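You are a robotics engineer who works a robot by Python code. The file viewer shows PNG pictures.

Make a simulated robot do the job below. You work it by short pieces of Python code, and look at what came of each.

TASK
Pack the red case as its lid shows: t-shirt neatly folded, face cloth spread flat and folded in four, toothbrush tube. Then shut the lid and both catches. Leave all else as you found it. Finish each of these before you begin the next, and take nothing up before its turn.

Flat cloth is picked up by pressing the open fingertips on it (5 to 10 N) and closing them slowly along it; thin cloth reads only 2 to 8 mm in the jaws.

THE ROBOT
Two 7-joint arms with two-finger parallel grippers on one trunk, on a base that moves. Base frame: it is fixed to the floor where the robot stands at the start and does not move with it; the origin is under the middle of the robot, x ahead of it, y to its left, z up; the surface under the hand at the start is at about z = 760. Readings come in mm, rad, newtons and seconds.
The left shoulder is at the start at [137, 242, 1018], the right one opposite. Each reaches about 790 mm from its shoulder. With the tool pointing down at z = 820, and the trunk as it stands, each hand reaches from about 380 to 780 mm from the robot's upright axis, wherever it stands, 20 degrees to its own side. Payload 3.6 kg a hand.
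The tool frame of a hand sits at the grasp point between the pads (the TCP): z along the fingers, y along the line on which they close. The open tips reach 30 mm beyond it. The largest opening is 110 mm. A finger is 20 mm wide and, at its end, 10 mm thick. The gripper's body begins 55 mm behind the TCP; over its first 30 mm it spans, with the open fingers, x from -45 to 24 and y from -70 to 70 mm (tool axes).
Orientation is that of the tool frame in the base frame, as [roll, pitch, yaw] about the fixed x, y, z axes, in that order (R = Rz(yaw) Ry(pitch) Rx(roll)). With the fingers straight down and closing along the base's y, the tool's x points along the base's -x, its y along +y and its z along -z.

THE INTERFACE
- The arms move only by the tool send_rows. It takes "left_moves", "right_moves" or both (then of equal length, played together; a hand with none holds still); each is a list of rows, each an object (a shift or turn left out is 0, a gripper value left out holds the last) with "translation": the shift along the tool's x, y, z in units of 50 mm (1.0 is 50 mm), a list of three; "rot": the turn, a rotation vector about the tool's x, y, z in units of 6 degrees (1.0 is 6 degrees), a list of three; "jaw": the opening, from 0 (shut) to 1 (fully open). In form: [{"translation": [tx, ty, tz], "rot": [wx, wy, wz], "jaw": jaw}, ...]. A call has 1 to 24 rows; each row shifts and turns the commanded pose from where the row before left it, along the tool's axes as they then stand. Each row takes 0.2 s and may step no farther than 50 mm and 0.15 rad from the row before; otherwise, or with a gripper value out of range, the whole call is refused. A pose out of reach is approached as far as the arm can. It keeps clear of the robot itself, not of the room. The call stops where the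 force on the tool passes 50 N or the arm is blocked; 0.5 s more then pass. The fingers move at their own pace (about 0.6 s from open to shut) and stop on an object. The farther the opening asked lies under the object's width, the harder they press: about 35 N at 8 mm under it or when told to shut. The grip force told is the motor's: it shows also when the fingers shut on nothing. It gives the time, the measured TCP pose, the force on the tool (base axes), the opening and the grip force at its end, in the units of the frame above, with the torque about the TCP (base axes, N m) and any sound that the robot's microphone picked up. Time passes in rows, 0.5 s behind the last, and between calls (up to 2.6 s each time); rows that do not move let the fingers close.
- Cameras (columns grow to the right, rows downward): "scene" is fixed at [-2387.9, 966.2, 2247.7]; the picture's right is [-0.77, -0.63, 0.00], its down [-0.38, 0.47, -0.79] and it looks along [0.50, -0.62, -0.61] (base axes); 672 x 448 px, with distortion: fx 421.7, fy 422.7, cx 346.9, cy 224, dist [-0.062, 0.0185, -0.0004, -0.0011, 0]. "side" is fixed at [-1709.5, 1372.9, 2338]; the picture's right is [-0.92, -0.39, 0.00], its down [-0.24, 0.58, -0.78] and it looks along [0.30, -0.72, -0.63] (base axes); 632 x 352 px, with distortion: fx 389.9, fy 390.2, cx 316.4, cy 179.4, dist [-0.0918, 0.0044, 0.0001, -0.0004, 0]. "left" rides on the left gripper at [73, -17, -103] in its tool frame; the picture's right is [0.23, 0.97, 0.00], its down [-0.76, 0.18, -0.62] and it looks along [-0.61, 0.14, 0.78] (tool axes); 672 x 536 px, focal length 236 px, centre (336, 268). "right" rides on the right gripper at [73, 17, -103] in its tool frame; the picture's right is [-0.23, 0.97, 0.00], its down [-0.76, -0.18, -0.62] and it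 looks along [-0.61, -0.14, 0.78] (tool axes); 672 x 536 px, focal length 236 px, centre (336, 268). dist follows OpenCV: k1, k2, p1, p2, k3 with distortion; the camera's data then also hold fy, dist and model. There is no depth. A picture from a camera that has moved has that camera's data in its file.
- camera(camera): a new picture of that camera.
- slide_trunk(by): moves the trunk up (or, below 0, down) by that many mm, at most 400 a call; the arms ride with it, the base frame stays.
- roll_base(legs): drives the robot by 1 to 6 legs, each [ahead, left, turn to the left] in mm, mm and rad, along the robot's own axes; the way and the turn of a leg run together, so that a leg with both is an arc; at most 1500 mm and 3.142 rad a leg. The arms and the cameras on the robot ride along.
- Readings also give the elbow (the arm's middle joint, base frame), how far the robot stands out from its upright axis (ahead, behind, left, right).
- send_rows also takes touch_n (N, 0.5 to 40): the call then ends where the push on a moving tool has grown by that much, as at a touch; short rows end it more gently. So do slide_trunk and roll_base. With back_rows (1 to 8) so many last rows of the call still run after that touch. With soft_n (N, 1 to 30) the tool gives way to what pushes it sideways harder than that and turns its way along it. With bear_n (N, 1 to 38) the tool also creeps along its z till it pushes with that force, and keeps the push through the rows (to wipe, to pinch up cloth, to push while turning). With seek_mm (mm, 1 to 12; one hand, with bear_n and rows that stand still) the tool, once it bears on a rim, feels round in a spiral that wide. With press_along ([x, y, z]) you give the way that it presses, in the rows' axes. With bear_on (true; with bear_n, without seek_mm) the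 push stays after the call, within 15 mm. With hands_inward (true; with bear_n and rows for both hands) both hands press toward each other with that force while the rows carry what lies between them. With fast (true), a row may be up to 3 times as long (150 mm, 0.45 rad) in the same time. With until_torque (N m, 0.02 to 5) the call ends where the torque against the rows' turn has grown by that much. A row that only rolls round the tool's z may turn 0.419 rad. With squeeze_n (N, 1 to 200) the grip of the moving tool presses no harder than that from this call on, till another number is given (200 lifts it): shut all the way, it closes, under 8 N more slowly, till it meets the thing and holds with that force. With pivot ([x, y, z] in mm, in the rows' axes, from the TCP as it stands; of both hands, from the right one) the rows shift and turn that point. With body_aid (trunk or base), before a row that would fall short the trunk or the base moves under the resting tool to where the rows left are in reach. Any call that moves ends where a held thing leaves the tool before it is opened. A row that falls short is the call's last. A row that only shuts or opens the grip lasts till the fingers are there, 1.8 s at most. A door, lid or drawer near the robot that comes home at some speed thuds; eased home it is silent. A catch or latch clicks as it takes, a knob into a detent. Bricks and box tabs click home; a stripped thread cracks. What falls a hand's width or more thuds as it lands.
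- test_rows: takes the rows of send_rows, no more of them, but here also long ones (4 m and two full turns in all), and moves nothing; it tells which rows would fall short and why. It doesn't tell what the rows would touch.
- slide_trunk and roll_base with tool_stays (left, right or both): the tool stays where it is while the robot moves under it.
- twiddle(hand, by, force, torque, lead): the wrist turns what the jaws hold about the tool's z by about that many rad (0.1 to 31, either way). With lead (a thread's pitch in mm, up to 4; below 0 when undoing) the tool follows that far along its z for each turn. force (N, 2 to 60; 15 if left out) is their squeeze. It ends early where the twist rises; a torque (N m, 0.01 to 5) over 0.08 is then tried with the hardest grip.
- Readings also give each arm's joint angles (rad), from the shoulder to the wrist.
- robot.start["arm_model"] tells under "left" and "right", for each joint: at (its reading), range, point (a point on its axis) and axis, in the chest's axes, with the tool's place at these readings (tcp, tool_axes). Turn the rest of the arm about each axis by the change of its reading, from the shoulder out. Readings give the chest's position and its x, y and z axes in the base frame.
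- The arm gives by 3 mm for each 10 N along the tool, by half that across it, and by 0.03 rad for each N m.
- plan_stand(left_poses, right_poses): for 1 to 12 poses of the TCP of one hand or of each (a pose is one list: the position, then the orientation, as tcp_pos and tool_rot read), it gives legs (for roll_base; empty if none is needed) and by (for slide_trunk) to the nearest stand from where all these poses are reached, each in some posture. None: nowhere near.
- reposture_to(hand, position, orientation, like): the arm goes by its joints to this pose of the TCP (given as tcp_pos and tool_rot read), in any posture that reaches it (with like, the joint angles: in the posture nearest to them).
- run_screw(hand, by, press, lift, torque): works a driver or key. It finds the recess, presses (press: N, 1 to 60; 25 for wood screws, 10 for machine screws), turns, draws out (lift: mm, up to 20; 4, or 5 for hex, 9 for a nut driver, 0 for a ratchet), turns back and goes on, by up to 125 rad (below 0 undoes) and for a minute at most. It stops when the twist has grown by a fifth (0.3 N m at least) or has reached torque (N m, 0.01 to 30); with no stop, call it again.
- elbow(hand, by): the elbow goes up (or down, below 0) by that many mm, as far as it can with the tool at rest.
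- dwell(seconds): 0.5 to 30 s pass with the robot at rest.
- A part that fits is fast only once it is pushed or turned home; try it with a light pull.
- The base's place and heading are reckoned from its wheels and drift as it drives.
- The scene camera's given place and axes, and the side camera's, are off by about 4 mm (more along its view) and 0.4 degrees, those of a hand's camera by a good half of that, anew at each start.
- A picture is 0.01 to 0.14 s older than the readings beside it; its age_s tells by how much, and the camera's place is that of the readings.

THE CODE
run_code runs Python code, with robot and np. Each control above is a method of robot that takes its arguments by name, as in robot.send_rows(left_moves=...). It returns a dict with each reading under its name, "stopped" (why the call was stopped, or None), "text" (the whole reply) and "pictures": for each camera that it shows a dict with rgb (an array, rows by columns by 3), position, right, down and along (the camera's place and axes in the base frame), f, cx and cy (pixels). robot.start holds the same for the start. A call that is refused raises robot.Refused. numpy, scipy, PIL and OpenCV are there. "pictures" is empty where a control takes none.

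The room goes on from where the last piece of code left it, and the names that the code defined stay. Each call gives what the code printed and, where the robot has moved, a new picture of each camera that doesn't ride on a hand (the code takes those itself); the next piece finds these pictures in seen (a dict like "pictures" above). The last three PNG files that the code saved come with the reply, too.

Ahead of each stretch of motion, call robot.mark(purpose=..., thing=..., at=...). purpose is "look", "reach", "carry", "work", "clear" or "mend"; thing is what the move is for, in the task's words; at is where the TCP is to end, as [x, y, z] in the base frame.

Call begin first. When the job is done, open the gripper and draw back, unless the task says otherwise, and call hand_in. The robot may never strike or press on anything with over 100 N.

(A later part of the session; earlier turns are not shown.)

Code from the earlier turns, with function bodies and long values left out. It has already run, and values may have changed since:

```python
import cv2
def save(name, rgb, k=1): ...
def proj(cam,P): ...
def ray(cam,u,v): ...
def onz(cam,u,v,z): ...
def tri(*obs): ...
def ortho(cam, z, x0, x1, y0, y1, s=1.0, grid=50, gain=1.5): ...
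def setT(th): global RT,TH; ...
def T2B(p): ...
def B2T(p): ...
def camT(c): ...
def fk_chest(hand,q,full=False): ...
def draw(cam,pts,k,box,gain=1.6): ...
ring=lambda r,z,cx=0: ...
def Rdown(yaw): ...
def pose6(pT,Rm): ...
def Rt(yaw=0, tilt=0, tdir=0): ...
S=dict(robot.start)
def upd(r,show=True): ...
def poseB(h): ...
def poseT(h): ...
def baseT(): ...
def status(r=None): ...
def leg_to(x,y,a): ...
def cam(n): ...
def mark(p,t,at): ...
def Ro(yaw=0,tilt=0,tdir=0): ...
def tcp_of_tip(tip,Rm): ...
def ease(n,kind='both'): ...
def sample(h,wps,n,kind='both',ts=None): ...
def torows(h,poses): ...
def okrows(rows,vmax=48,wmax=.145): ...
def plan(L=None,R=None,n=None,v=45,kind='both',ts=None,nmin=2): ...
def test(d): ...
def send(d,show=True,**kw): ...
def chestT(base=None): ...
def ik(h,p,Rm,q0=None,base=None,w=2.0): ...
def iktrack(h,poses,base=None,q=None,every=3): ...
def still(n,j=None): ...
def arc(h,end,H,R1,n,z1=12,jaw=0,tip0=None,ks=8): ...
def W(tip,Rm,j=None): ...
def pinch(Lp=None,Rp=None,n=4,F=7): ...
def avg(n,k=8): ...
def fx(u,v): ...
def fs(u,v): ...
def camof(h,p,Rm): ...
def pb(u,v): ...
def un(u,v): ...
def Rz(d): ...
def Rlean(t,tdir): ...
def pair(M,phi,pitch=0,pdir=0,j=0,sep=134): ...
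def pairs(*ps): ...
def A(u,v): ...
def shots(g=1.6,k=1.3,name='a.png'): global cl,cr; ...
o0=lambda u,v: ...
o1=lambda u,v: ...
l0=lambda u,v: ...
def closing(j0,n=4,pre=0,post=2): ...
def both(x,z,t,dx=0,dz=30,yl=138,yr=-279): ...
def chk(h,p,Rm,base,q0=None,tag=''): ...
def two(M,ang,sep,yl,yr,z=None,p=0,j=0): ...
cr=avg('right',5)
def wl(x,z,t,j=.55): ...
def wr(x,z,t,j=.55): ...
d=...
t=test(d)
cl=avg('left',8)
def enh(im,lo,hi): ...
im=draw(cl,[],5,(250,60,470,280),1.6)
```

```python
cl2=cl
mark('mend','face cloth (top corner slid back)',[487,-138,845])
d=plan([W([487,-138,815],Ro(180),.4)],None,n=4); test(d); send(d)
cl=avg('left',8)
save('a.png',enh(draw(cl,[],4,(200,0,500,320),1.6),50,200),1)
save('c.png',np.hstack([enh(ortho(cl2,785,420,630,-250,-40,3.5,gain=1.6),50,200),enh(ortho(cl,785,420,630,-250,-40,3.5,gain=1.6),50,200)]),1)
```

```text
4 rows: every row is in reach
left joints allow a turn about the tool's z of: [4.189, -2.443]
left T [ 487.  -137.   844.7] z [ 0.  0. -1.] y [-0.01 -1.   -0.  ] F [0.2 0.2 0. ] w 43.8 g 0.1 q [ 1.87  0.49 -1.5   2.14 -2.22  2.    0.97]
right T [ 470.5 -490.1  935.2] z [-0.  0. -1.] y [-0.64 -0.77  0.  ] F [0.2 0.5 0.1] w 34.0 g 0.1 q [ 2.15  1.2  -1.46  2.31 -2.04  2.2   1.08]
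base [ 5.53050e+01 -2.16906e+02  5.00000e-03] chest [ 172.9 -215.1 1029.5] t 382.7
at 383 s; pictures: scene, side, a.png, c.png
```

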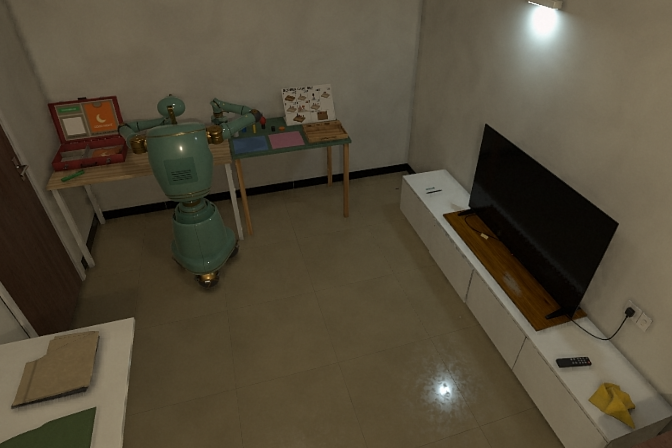

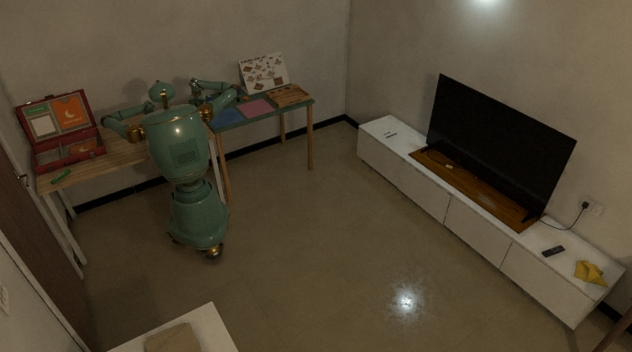

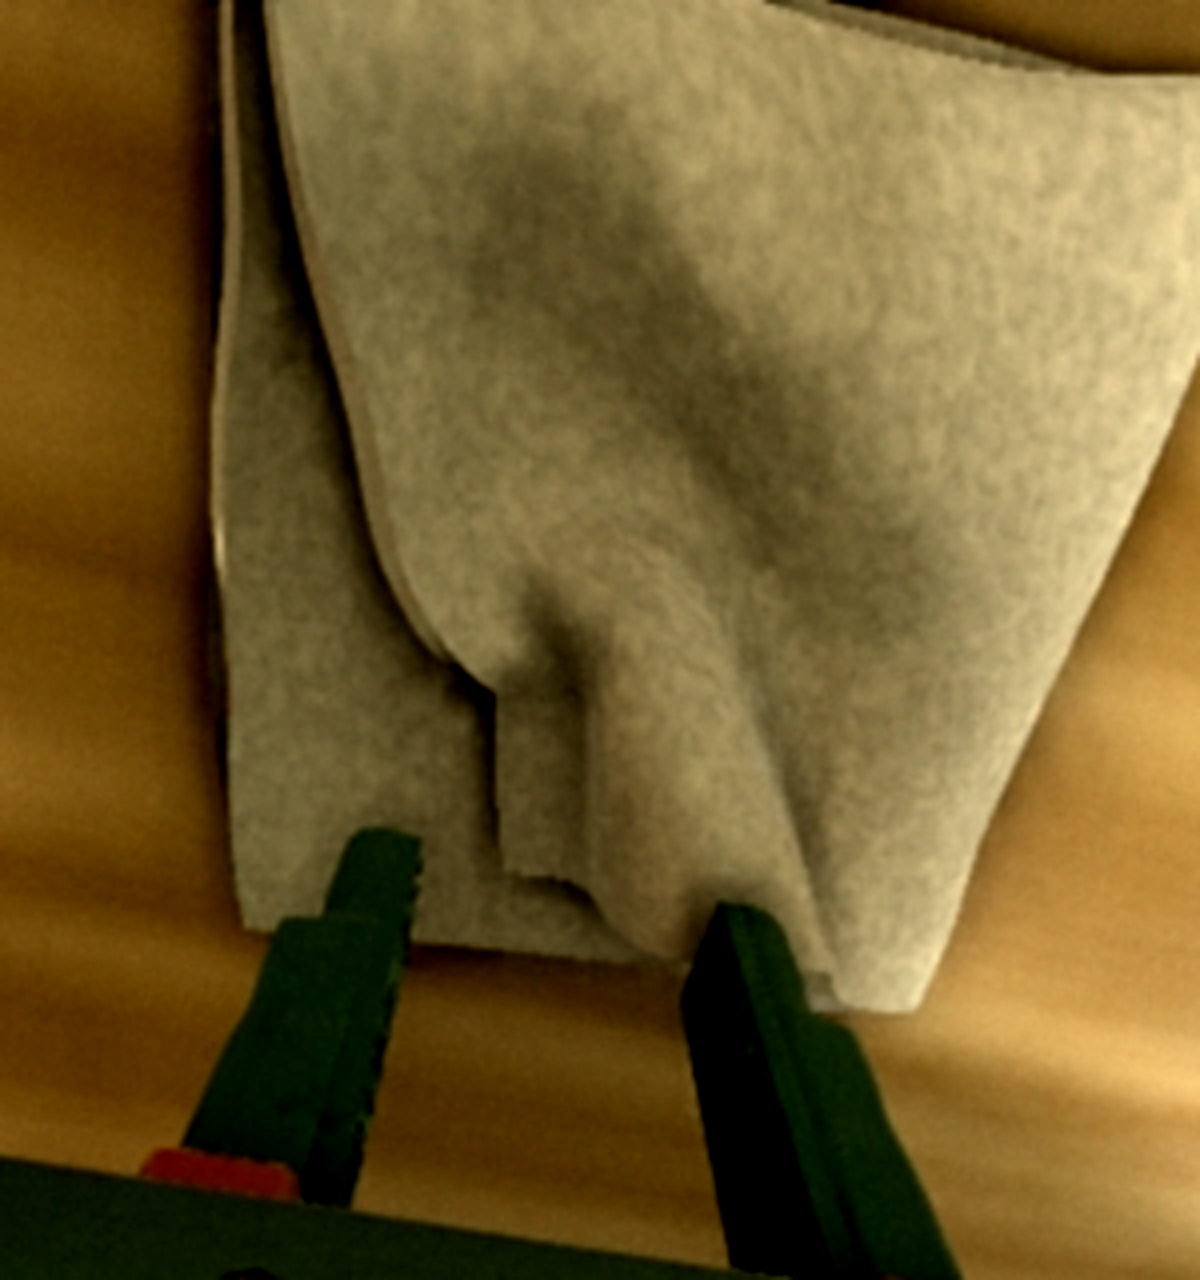

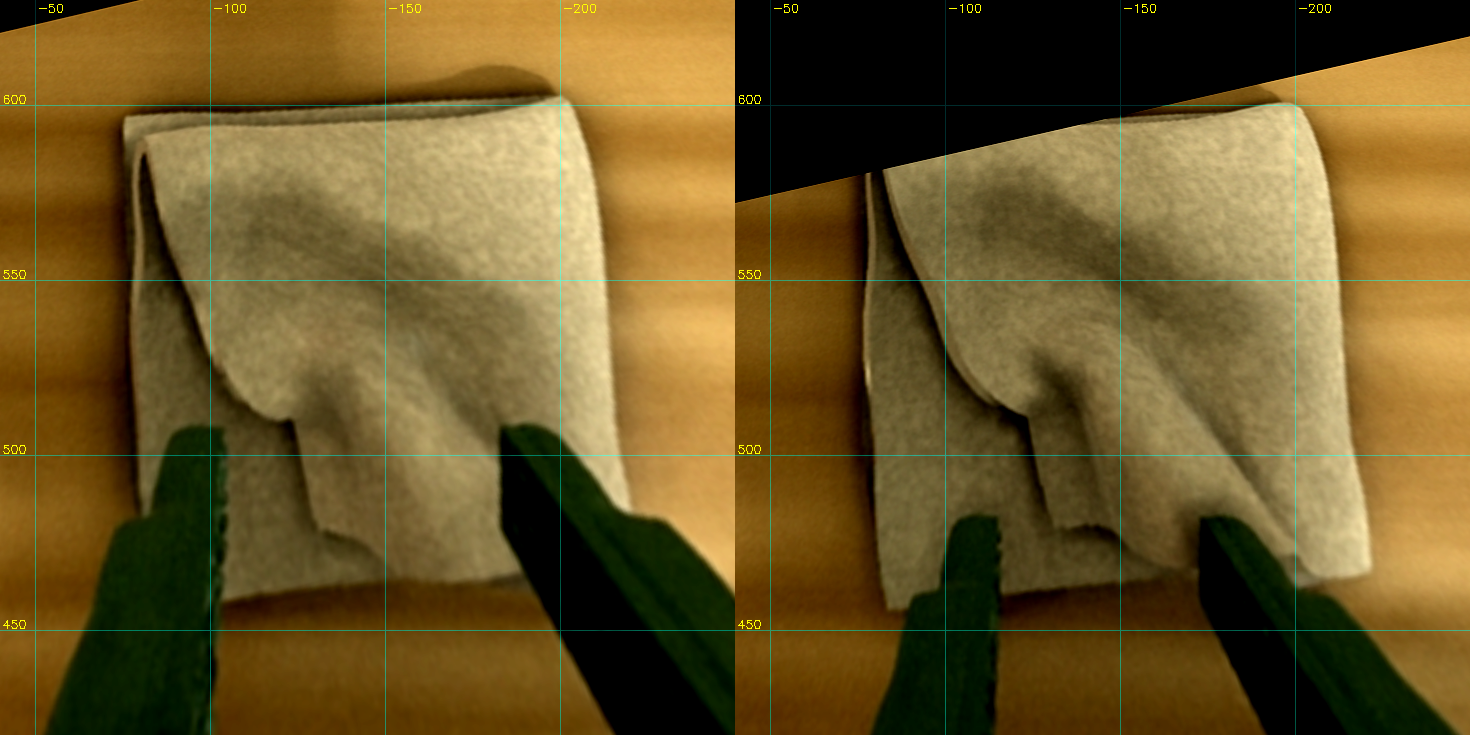

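```python
mark('work','face cloth (smooth the top layer)',[486,-85,810])
R0=Ro(180)
d=plan([W([488,-175,822],R0,.15),W([488,-197,803],R0,.15),W([488,-186,785],R0,.15),W([487,-155,780],R0,.15),W([485,-115,779],R0,.15),W([483,-82,781],R0,.15),W([486,-78,812],R0,.2),W([522,-150,845],R0,.4)],None,n=16)
t=test(d)
if 'every row' in t['text'] and okrows(d['left_moves'],49): send(d)
cl=avg('left',6)
save('a.png',enh(draw(cl,[],4,(200,20,500,320),1.6),50,200),1)
save('c.png',enh(ortho(cl,780,420,630,-250,-20,3.5,gain=1.6),50,200),1)
```

```text
16 rows: every row is in reach
left joints allow a turn about the tool's z of: [4.014, -2.618]
left T [ 522.1 -150.   875.2] z [-0.   -0.01 -1.  ] y [-0.   -1.    0.01] F [-0.1  0.4 -0.1] w 42.2 g 0.0 q [ 1.95  0.44 -1.49  1.98 -2.15  2.01  0.87]
right T [ 470.5 -490.   935.2] z [-0.  0. -1.] y [-0.64 -0.77  0.  ] F [0.  0.4 0.3] w 34.0 g 0.1 q [ 2.15  1.2  -1.46  2.31 -2.04  2.2   1.08]
base [ 5.53050e+01 -2.16906e+02  5.00000e-03] chest [ 172.9 -215.1 1029.4] t 386.4
at 386 s; pictures: scene, side, a.png, c.png
```

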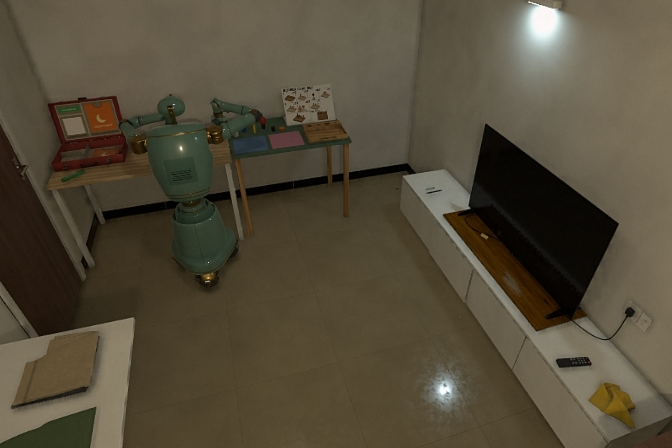

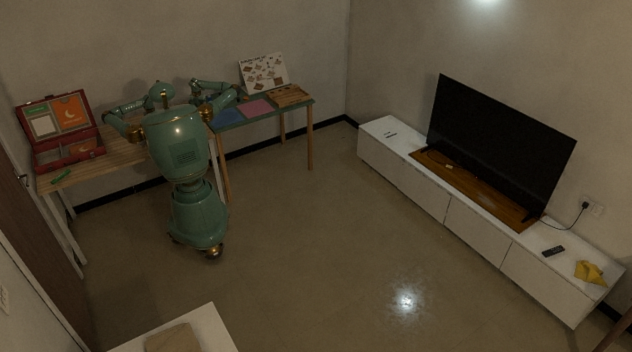

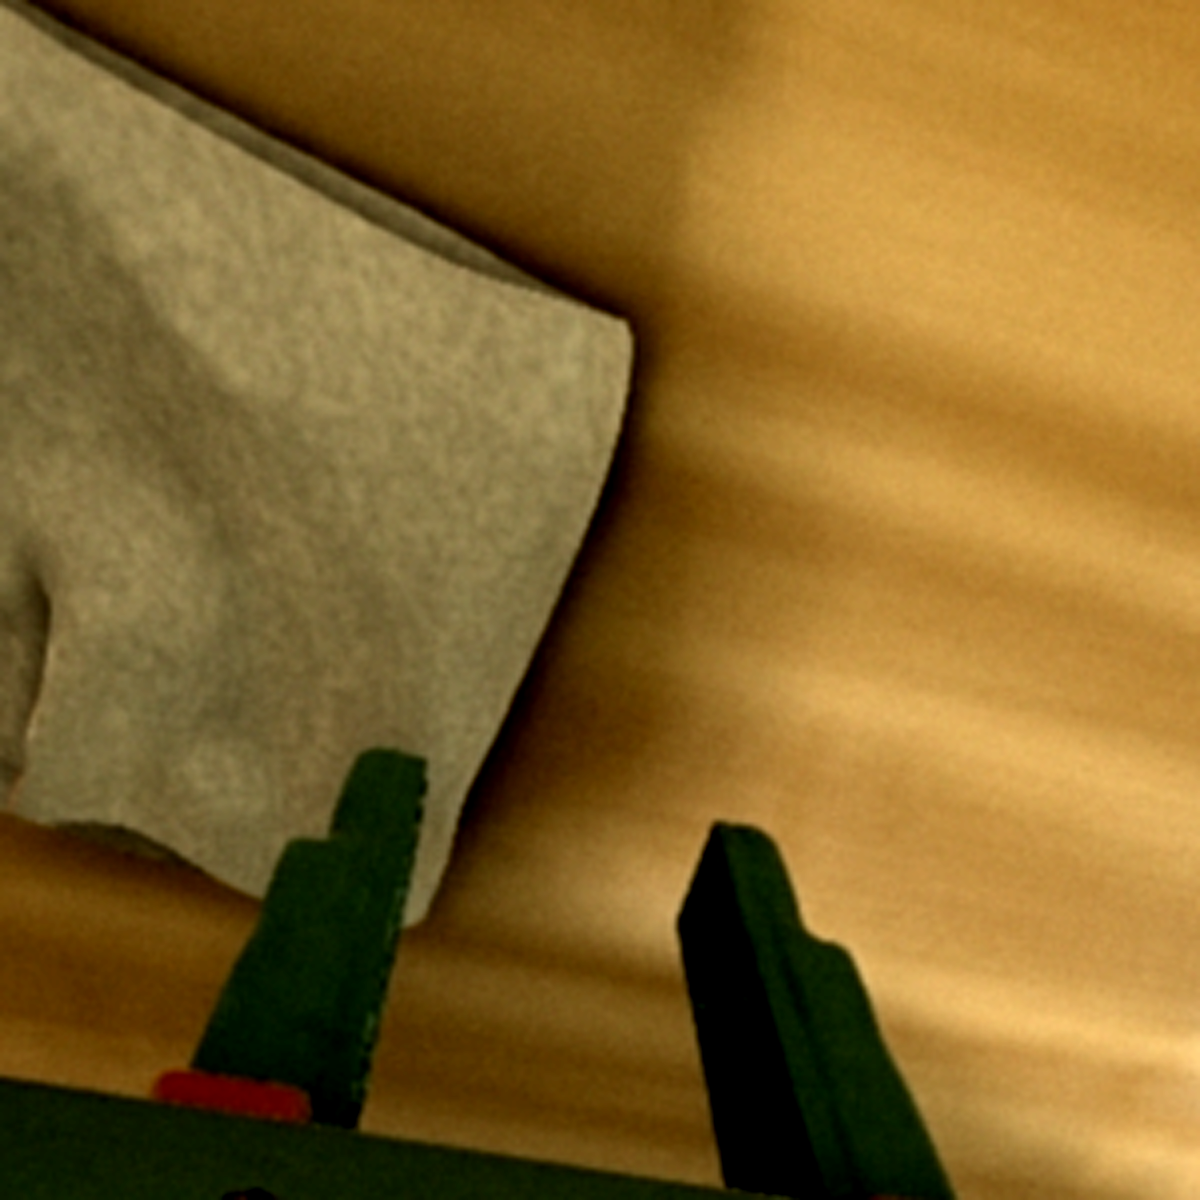

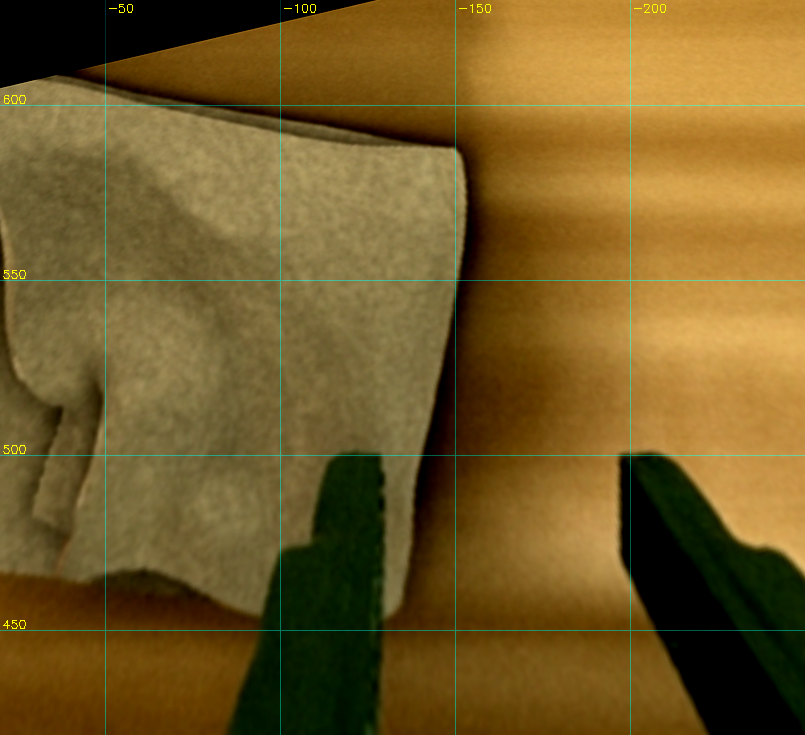

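```python
status()
cl=avg('left',8); cr=avg('right',4)
save('a.png',enh(draw(cl,[],3.5,(60,0,420,300),1.6),40,200),1)
save('c.png',enh(ortho(cl,778,420,660,-200,60,3.5,gain=1.6),40,200),1)
```

```text
left T [ 522.1 -150.   875.2] z [-0.   -0.01 -1.  ] y [-0.   -1.    0.01] F [-0.1  0.4 -0.1] w 42.2 g 0.0 q [ 1.95  0.44 -1.49  1.98 -2.15  2.01  0.87]
right T [ 470.5 -490.   935.2] z [-0.  0. -1.] y [-0.64 -0.77  0.  ] F [0.  0.4 0.3] w 34.0 g 0.1 q [ 2.15  1.2  -1.46  2.31 -2.04  2.2   1.08]
base [ 5.53050e+01 -2.16906e+02  5.00000e-03] chest [ 172.9 -215.1 1029.4] t 386.4
at 386 s; pictures: a.png, c.png
```

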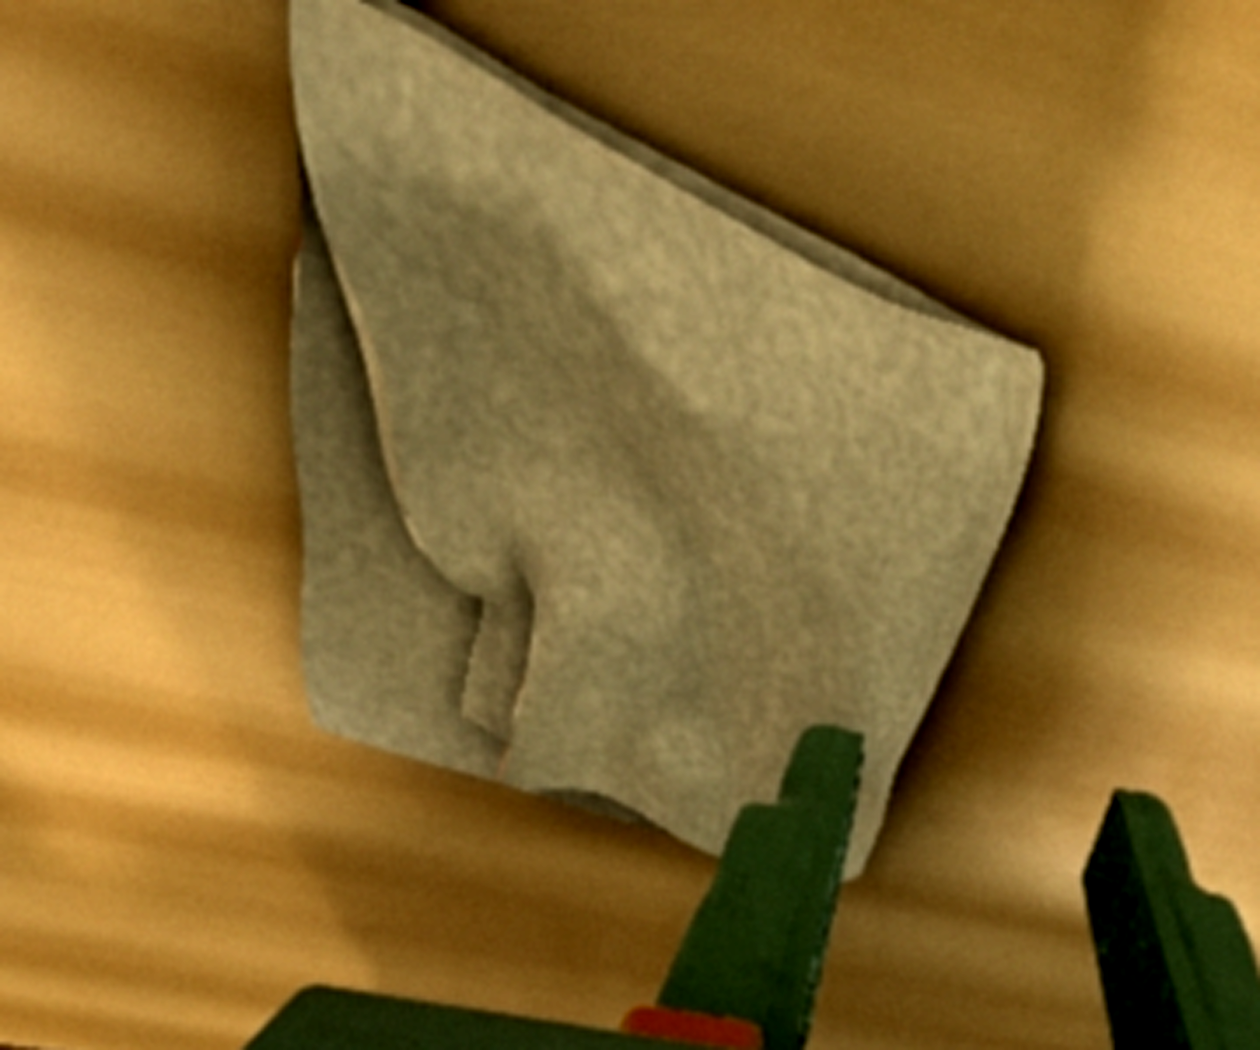

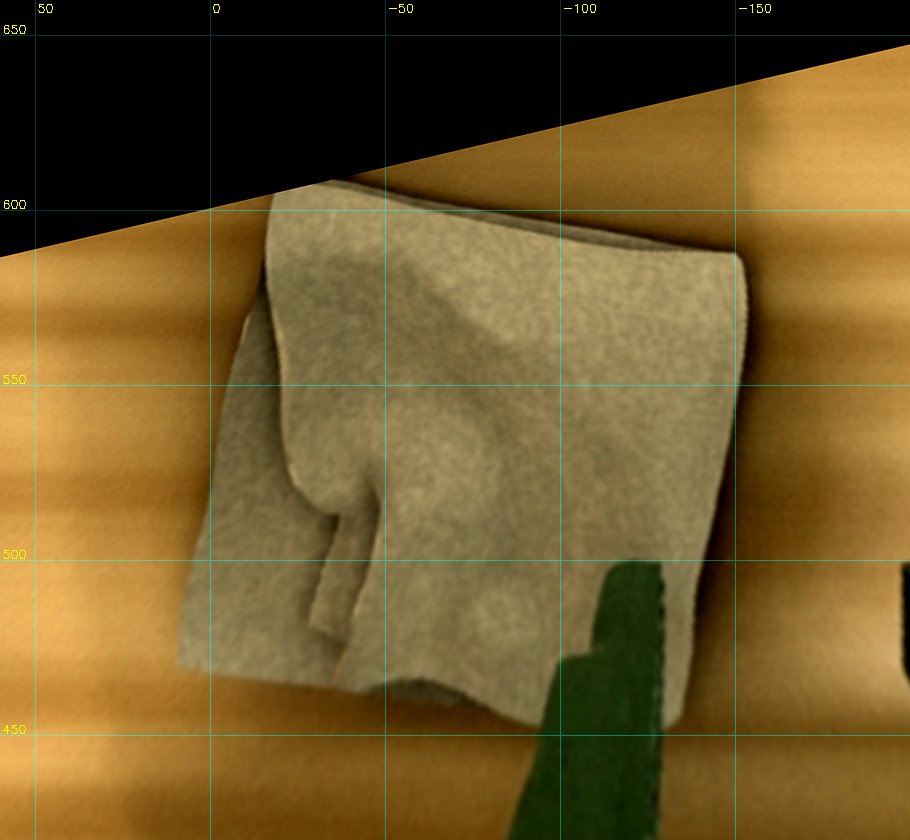

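```python
mark('reach','face cloth (thick fold)',[524,-130,799])
RG=Ro(171,7,81)
d=plan([W([525,-126,805],RG,.42)],None,n=4); test(d); send(d)
cl=avg('left',4)
tip=poseT('left')[0]+30*poseT('left')[1][:,2]
im=enh(ortho(cl,775,420,660,-200,60,3,gain=1.6),40,200)
for s_ in (-23,23):
    P=tip+s_*np.array([.156,.988,0]); cv2.circle(im,(int((60-P[1])*3),int((660-P[0])*3)),4,(255,0,0),-1)
save('c.png',im,1)
```

```text
4 rows: every row is in reach
left joints allow a turn about the tool's z of: [3.84, -2.618]
left T [ 524.3 -128.8  835.1] z [ 0.02  0.12 -0.99] y [-0.15 -0.98 -0.12] F [-0.1 -0.1  0.1] w 45.2 g 0.0 q [ 1.96  0.44 -1.64  1.99 -2.22  2.    0.73]
right T [ 470.5 -490.   935.1] z [-0.  0. -1.] y [-0.64 -0.77  0.  ] F [-0.2  0.3  0.5] w 34.0 g 0.0 q [ 2.15  1.2  -1.46  2.31 -2.04  2.2   1.08]
base [ 5.53050e+01 -2.16906e+02  5.00000e-03] chest [ 172.9 -215.1 1029.4] t 387.4
at 387 s; pictures: scene, side, c.png
```

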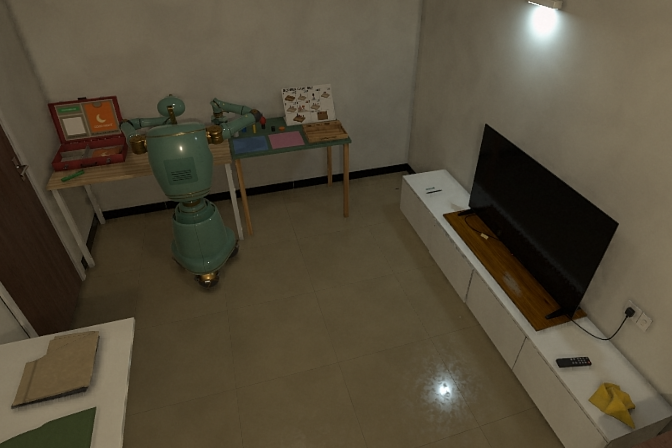

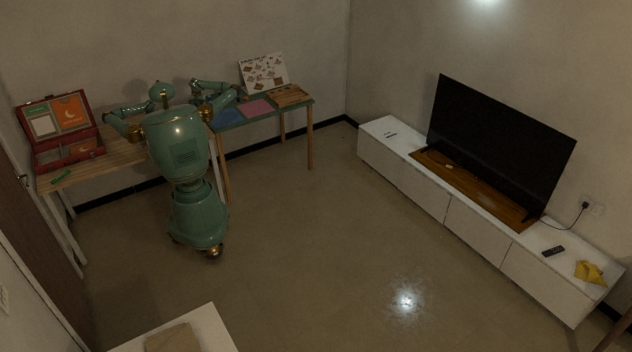

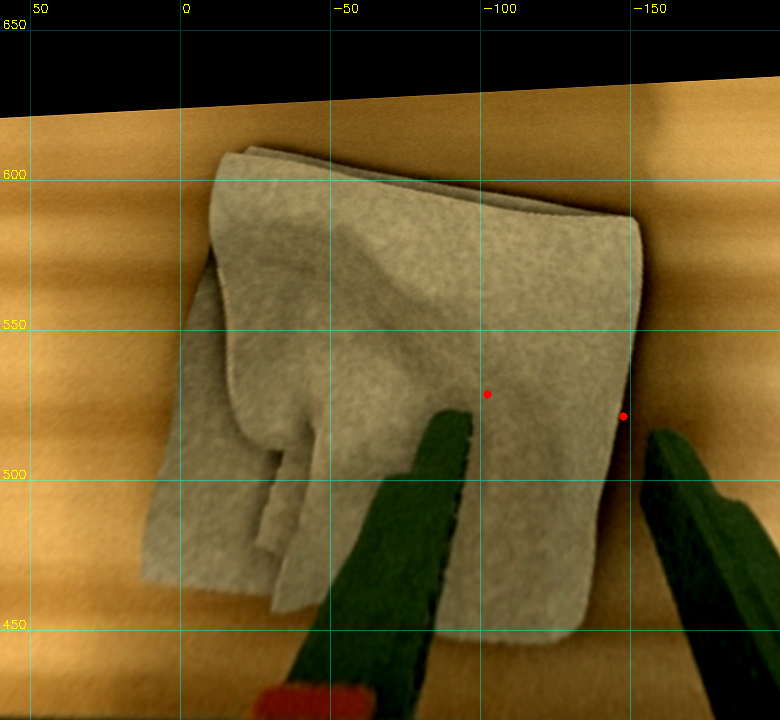

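```python
r=pinch(([524,-128.5,802],),None,n=4,F=8)
shots(1.6,1.3,'a.png')
```

```text
touch [('left', array([ 524.5, -128.3,  798.2]), [1.1, 0.5, 8.0])]
left joints allow a turn about the tool's z of: [4.014, -2.618]
left T [ 524.  -128.6  802.6] z [ 0.02  0.12 -0.99] y [-0.15 -0.98 -0.12] F [0.6 1.4 8.9] w 13.0 g 34.1 q [ 1.9   0.43 -1.68  1.99 -2.27  1.94  0.76]
right T [ 470.1 -490.1  935.2] z [-0.  0. -1.] y [-0.64 -0.77  0.  ] F [-0.1  0.3  0.2] w 34.0 g 0.0 q [ 2.15  1.2  -1.46  2.31 -2.04  2.2   1.08]
base [ 5.53050e+01 -2.16906e+02  5.00000e-03] chest [ 172.4 -215.2 1029.5] t 391.0
at 391 s; pictures: scene, side, a.png
```

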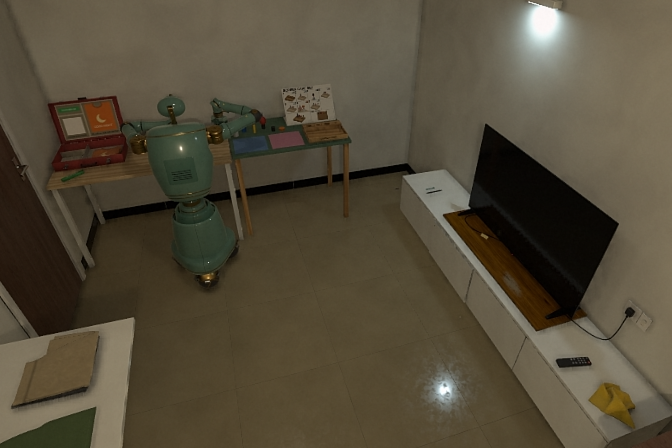

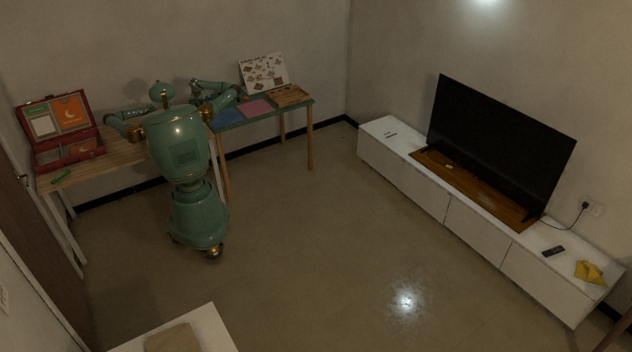

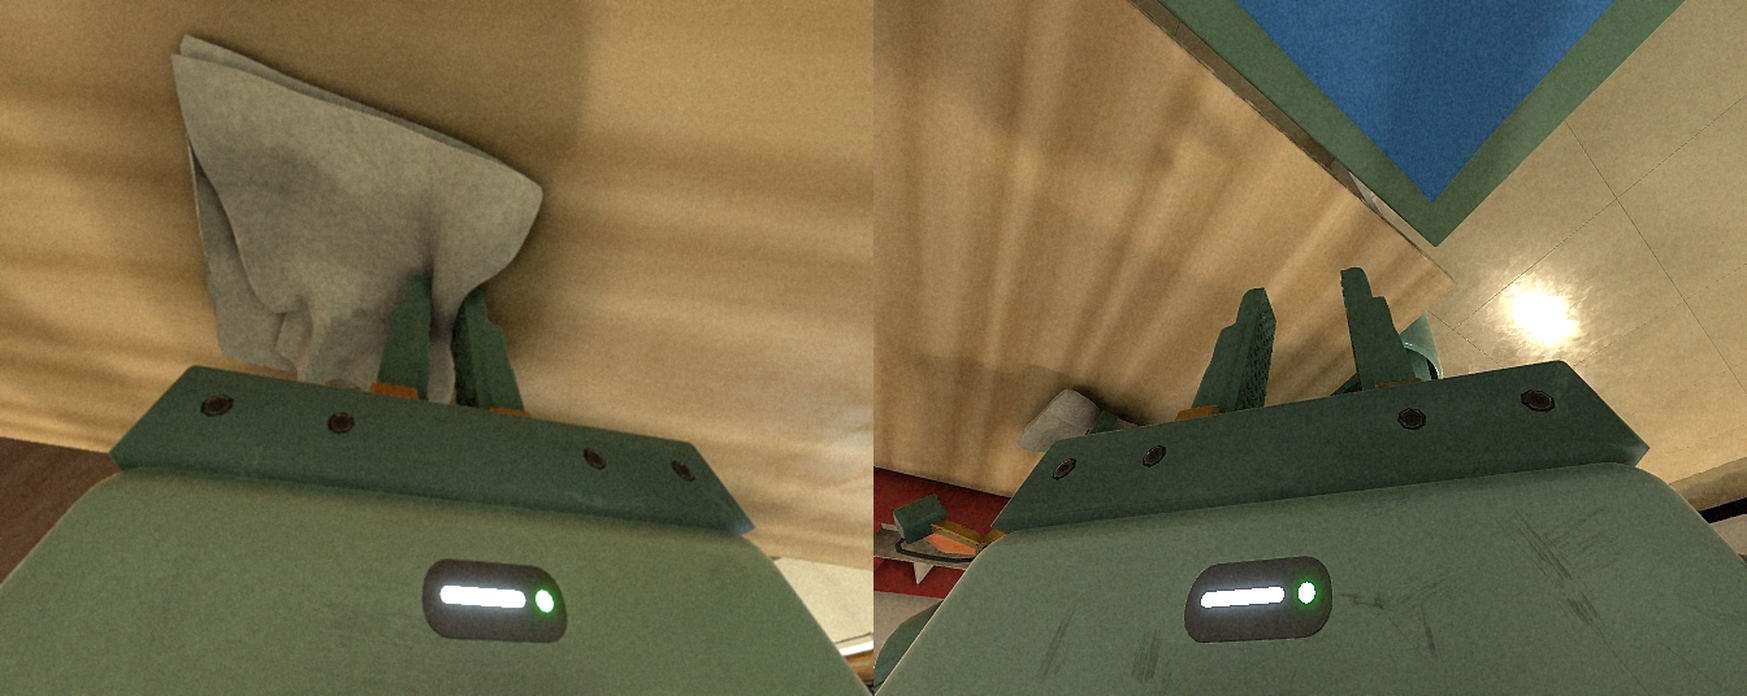

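```python
mark('carry','face cloth',[560,150,985])
d=plan([W([527,-105,830],Ro(171,5,81),0),W([540,-30,915],Ro(150),0),W([575,130,958],Ro(104),0)],None,v=45)
t=test(d)
if 'every row' in t['text']: send(d)
shots(1.6,1.3,'a.png')
for b in ([62,110,-10],[65,150,-15],[65,180,-20],[65,130,0]):
    bb=[b[0],b[1],np.radians(b[2])]; print(b)
    for tip,R_ in [([745,601,915],Ro(90,12,0)),([590,601,785],Ro(90,5,0)),([392,560,770],Ro(125)),([758,601,775],Ro(90,12,0))]:
        w=W(tip,R_); chk('left',w[0],w[1],bb)
```

```text
13 rows: every row is in reach
left joints allow a turn about the tool's z of: [1.571, -4.887]
left T [576.2 130.4 985.1] z [-0.  0. -1.] y [-0.97 -0.24  0.  ] F [ 0.1  0.1 -0.1] w 9.8 g 22.9 q [ 2.49  1.05 -1.86  1.75 -2.01  2.18 -1.41]
right T [ 470.5 -489.9  935.3] z [-0.  0. -1.] y [-0.64 -0.77  0.  ] F [0.  0.4 0.1] w 34.0 g 0.0 q [ 2.15  1.2  -1.46  2.31 -2.04  2.2   1.08]
base [ 5.53050e+01 -2.16906e+02  5.00000e-03] chest [ 172.9 -215.  1029.5] t 394.0
[62, 110, -10]
 left [739. 601. 944.] err 0 0.00 [ 2.47  1.16 -2.09  1.05 -1.95  1.79 -2.11] margin 0.48 elbow [ 414.  576. 1091.]
 left [587. 601. 815.] err 0 0.00 [ 2.31  1.69 -1.99  1.73 -2.2   1.78 -1.9 ] margin 0.57 elbow [ 283.  636. 1008.]
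 left [392. 560. 800.] err 0 0.00 [ 2.13  2.28 -1.8   2.36 -2.38  2.   -1.36] margin 0.15 elbow [107. 607. 976.]
 left [752. 601. 804.] err 0 0.00 [ 2.01  1.18 -1.88  1.04 -1.84  1.43 -1.97] margin 0.69 elbow [ 427.  575. 1031.]
[65, 150, -15]
 left [739. 601. 944.] err 0 0.00 [ 2.56  1.34 -2.07  1.26 -2.12  1.89 -2.02] margin 0.40 elbow [ 416.  616. 1073.]
 left [587. 601. 815.] err 0 0.00 [ 2.31  1.85 -1.94  1.88 -2.29  1.88 -1.86] margin 0.57 elbow [288. 660. 990.]
 left [392. 560. 800.] err 0 0.00 [ 2.04  2.42 -1.76  2.48 -2.34  1.94 -1.27] margin 0.03 elbow [110. 624. 988.]
 left [752. 601. 804.] err 0 0.00 [ 2.14  1.34 -2.    1.26 -1.9   1.42 -1.82] margin 0.57 elbow [ 426.  614. 1034.]
[65, 180, -20]
 left [739. 601. 944.] err 0 0.00 [ 2.56  1.49 -1.94  1.39 -2.3   2.04 -2.03] margin 0.41 elbow [ 424.  637. 1047.]
 left [587. 601. 815.] err 0 0.00 [ 2.29  1.98 -1.88  1.97 -2.36  1.95 -1.86] margin 0.50 elbow [292. 672. 977.]
 left [392. 560. 800.] err 11 0.02 [ 1.88  2.53 -1.72  2.49 -2.22  1.77 -1.19] margin 0.02 elbow [ 119.  635. 1024.]
 left [752. 601. 804.] err 0 0.00 [ 2.23  1.49 -2.04  1.38 -1.99  1.46 -1.76] margin 0.53 elbow [ 427.  636. 1027.]
[65, 130, 0]
 left [739. 601. 944.] err 0 0.00 [ 2.34  0.84 -2.06  0.96 -1.77  1.69 -2.03] margin 0.50 elbow [ 411.  588. 1108.]
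 left [587. 601. 815.] err 0 0.00 [ 2.1   1.36 -1.87  1.72 -2.07  1.65 -1.71] margin 0.69 elbow [ 292.  672. 1034.]
 left [392. 560. 800.] err 0 0.00 [ 2.03  1.89 -1.82  2.41 -2.27  1.85 -1.02] margin 0.10 elbow [ 128.  678. 1007.]
 left [752. 601. 804.] err 0 0.00 [ 2.    0.84 -1.92  0.94 -1.76  1.39 -1.91] margin 0.64 elbow [ 427.  589. 1036.]
at 394 s; pictures: scene, side, a.png
```

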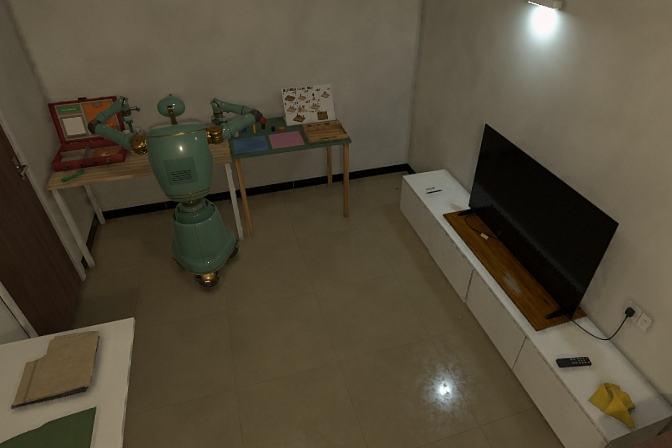

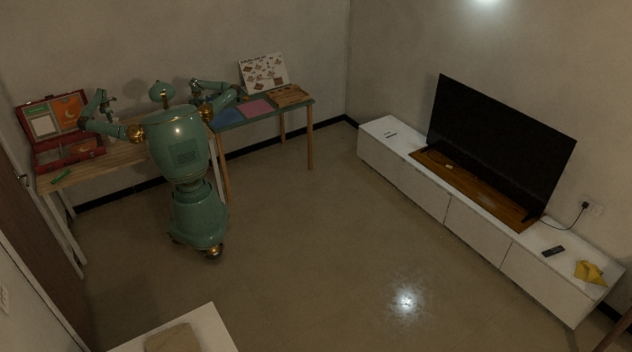

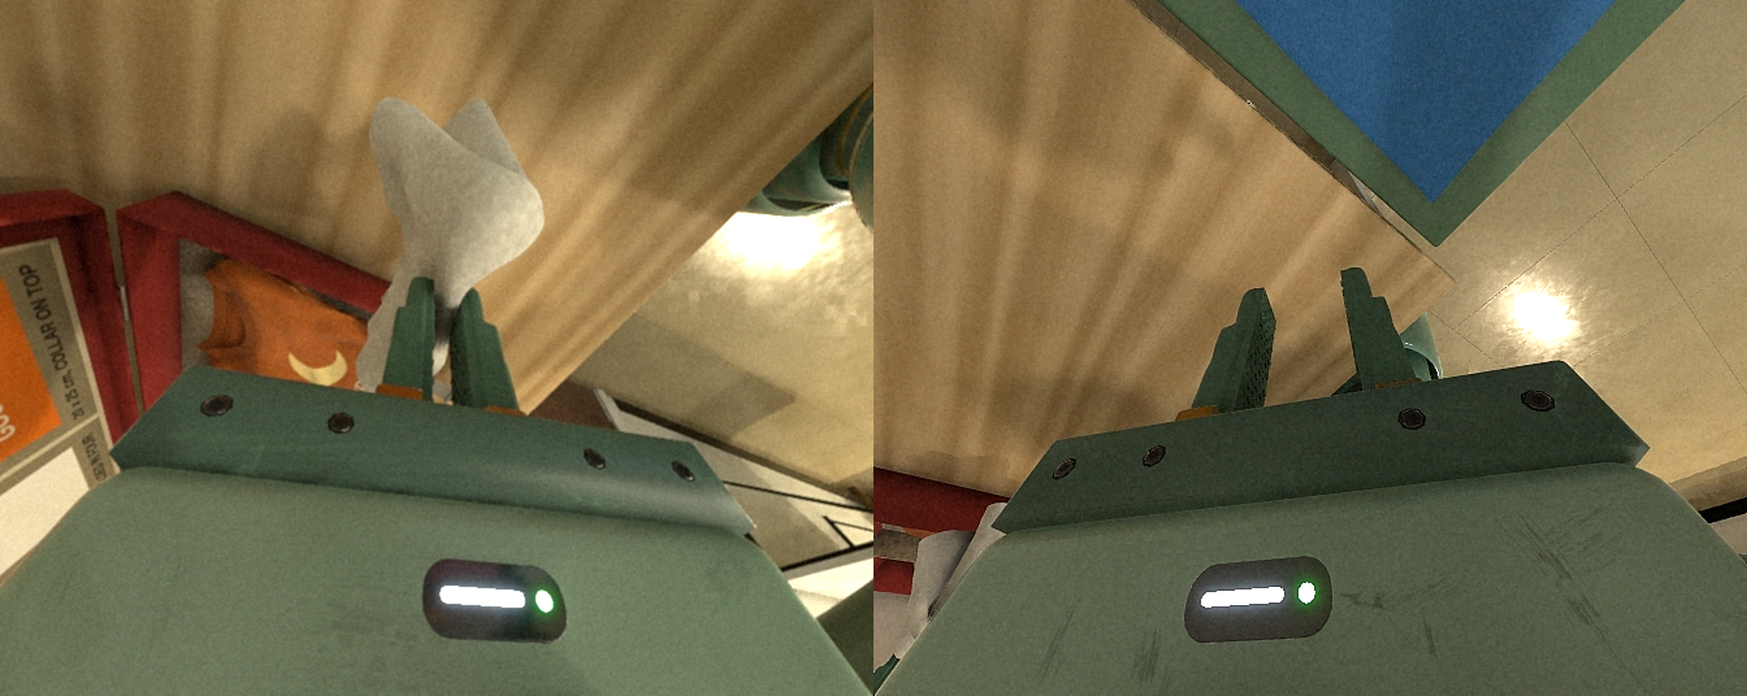

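```python
sc=avg('scene',8); sd=avg('side',8)
p,R_=poseT('left'); tip=p+30*R_[:,2]
pts=[tip-[0,0,k] for k in (0,50,100,123)]
save('b.png',np.hstack([draw(sc,pts,10,(90,85,165,175),2.0),draw(sd,pts,10,(75,75,150,165),2.0)]),1)
```

```text
at 395 s; pictures: b.png
```

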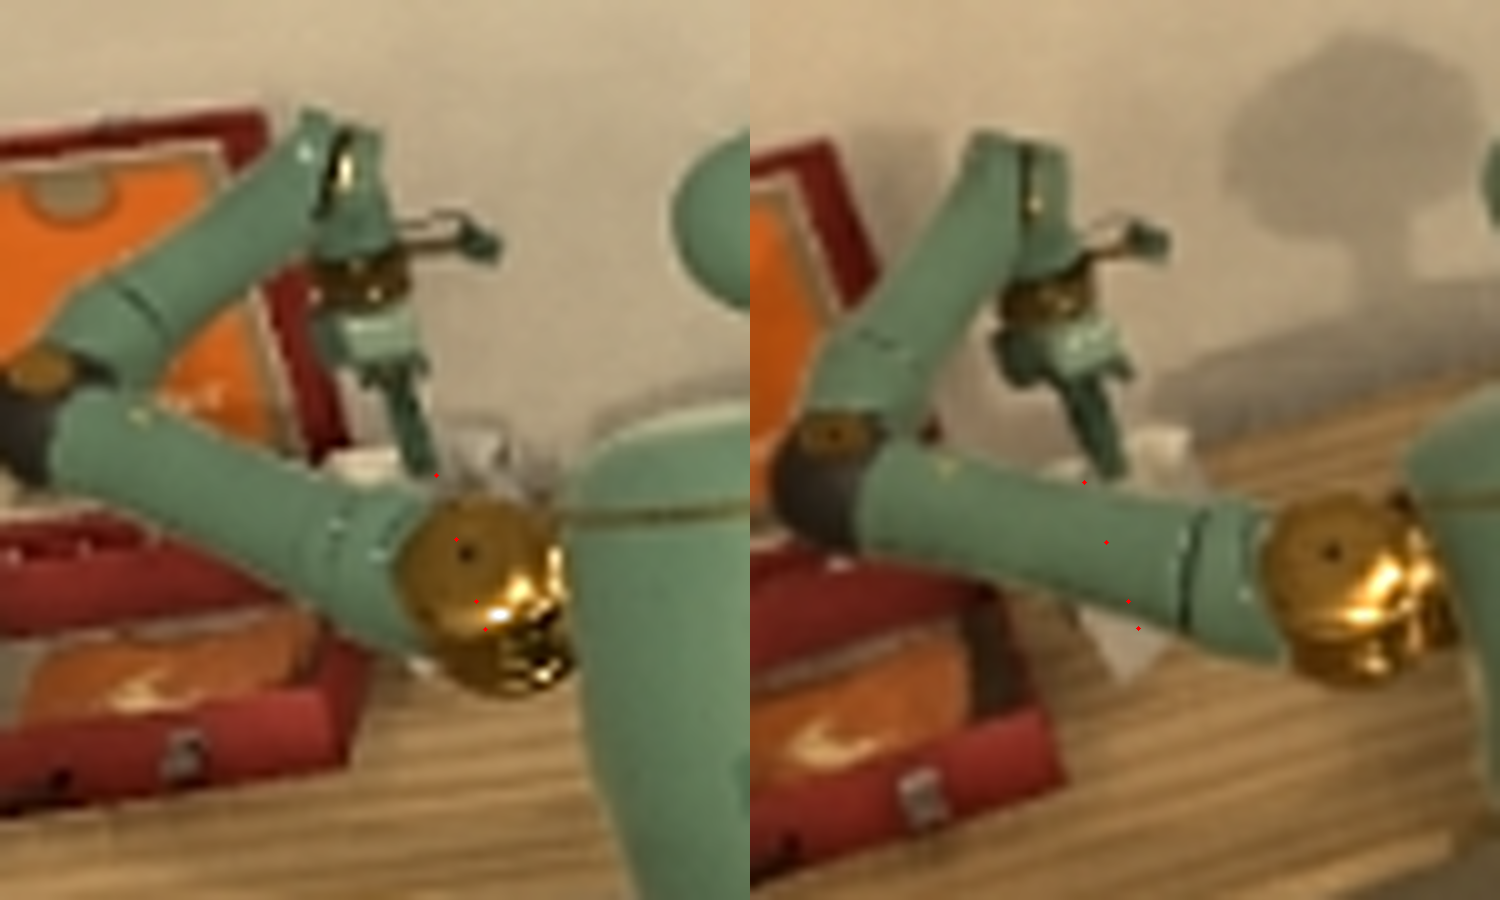

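```python
mark('carry','face cloth',[690,570,1020])
d=plan([W([580,175,990],Ro(102),0),W([590,345,992],Ro(100,8,10),0)],None,v=45)
t=test(d)
if 'every row' in t['text']:
    send(d)
    b=baseT(); e=B2T(np.array(S['left_elbow']))-np.r_[b[:2],0]; e2=Rz(-10-np.degrees(b[2]))@e+[62,110,0]; print('left elbow after',np.round(e2))
    if e2[1]<650:
        upd(robot.roll_base(legs=[leg_to(62,110,np.radians(-10))]))
shots(1.8,1.3,'a.png')
save('c.png',np.hstack([ortho(cl,812,450,850,420,760,2,gain=2),ortho(cl,768,450,850,420,760,2,gain=2)]),1)
```

```text
7 rows: every row is in reach
left joints allow a turn about the tool's z of: [0.873, -5.411]
left T [ 586.4  343.9 1021.3] z [ 0.14  0.02 -0.99] y [-0.98 -0.17 -0.14] F [ 0.   0.5 -1.4] w 9.5 g 22.1 q [ 2.7   1.21 -2.06  1.26 -2.21  2.21 -2.19]
right T [ 470.3 -489.9  935.3] z [-0.  0. -1.] y [-0.64 -0.77  0.  ] F [-0.1  0.4  0.2] w 34.0 g 0.1 q [ 2.15  1.2  -1.46  2.31 -2.04  2.2   1.08]
base [ 5.53610e+01 -2.16989e+02  5.00000e-03] chest [ 172.8 -214.9 1029.5] t 396.8
left elbow after [ 387.  587. 1111.]
left T [ 679.7  567.1 1021.5] z [ 0.14  0.   -0.99] y [-0.99  0.   -0.14] F [ 0.1  0.2 -0.8] w 8.8 g 33.3 q [ 2.7   1.21 -2.06  1.26 -2.21  2.21 -2.18]
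right T [ 421.2 -234.2  935.2] z [-0.  0. -1.] y [-0.77 -0.64  0.  ] F [0.1 0.4 0.2] w 34.0 g 0.1 q [ 2.15  1.2  -1.46  2.31 -2.04  2.2   1.08]
base [ 58.862 102.758  -0.163] chest [ 175.4   88.1 1029.6] t 399.8
at 400 s; pictures: scene, side, a.png, c.png
```

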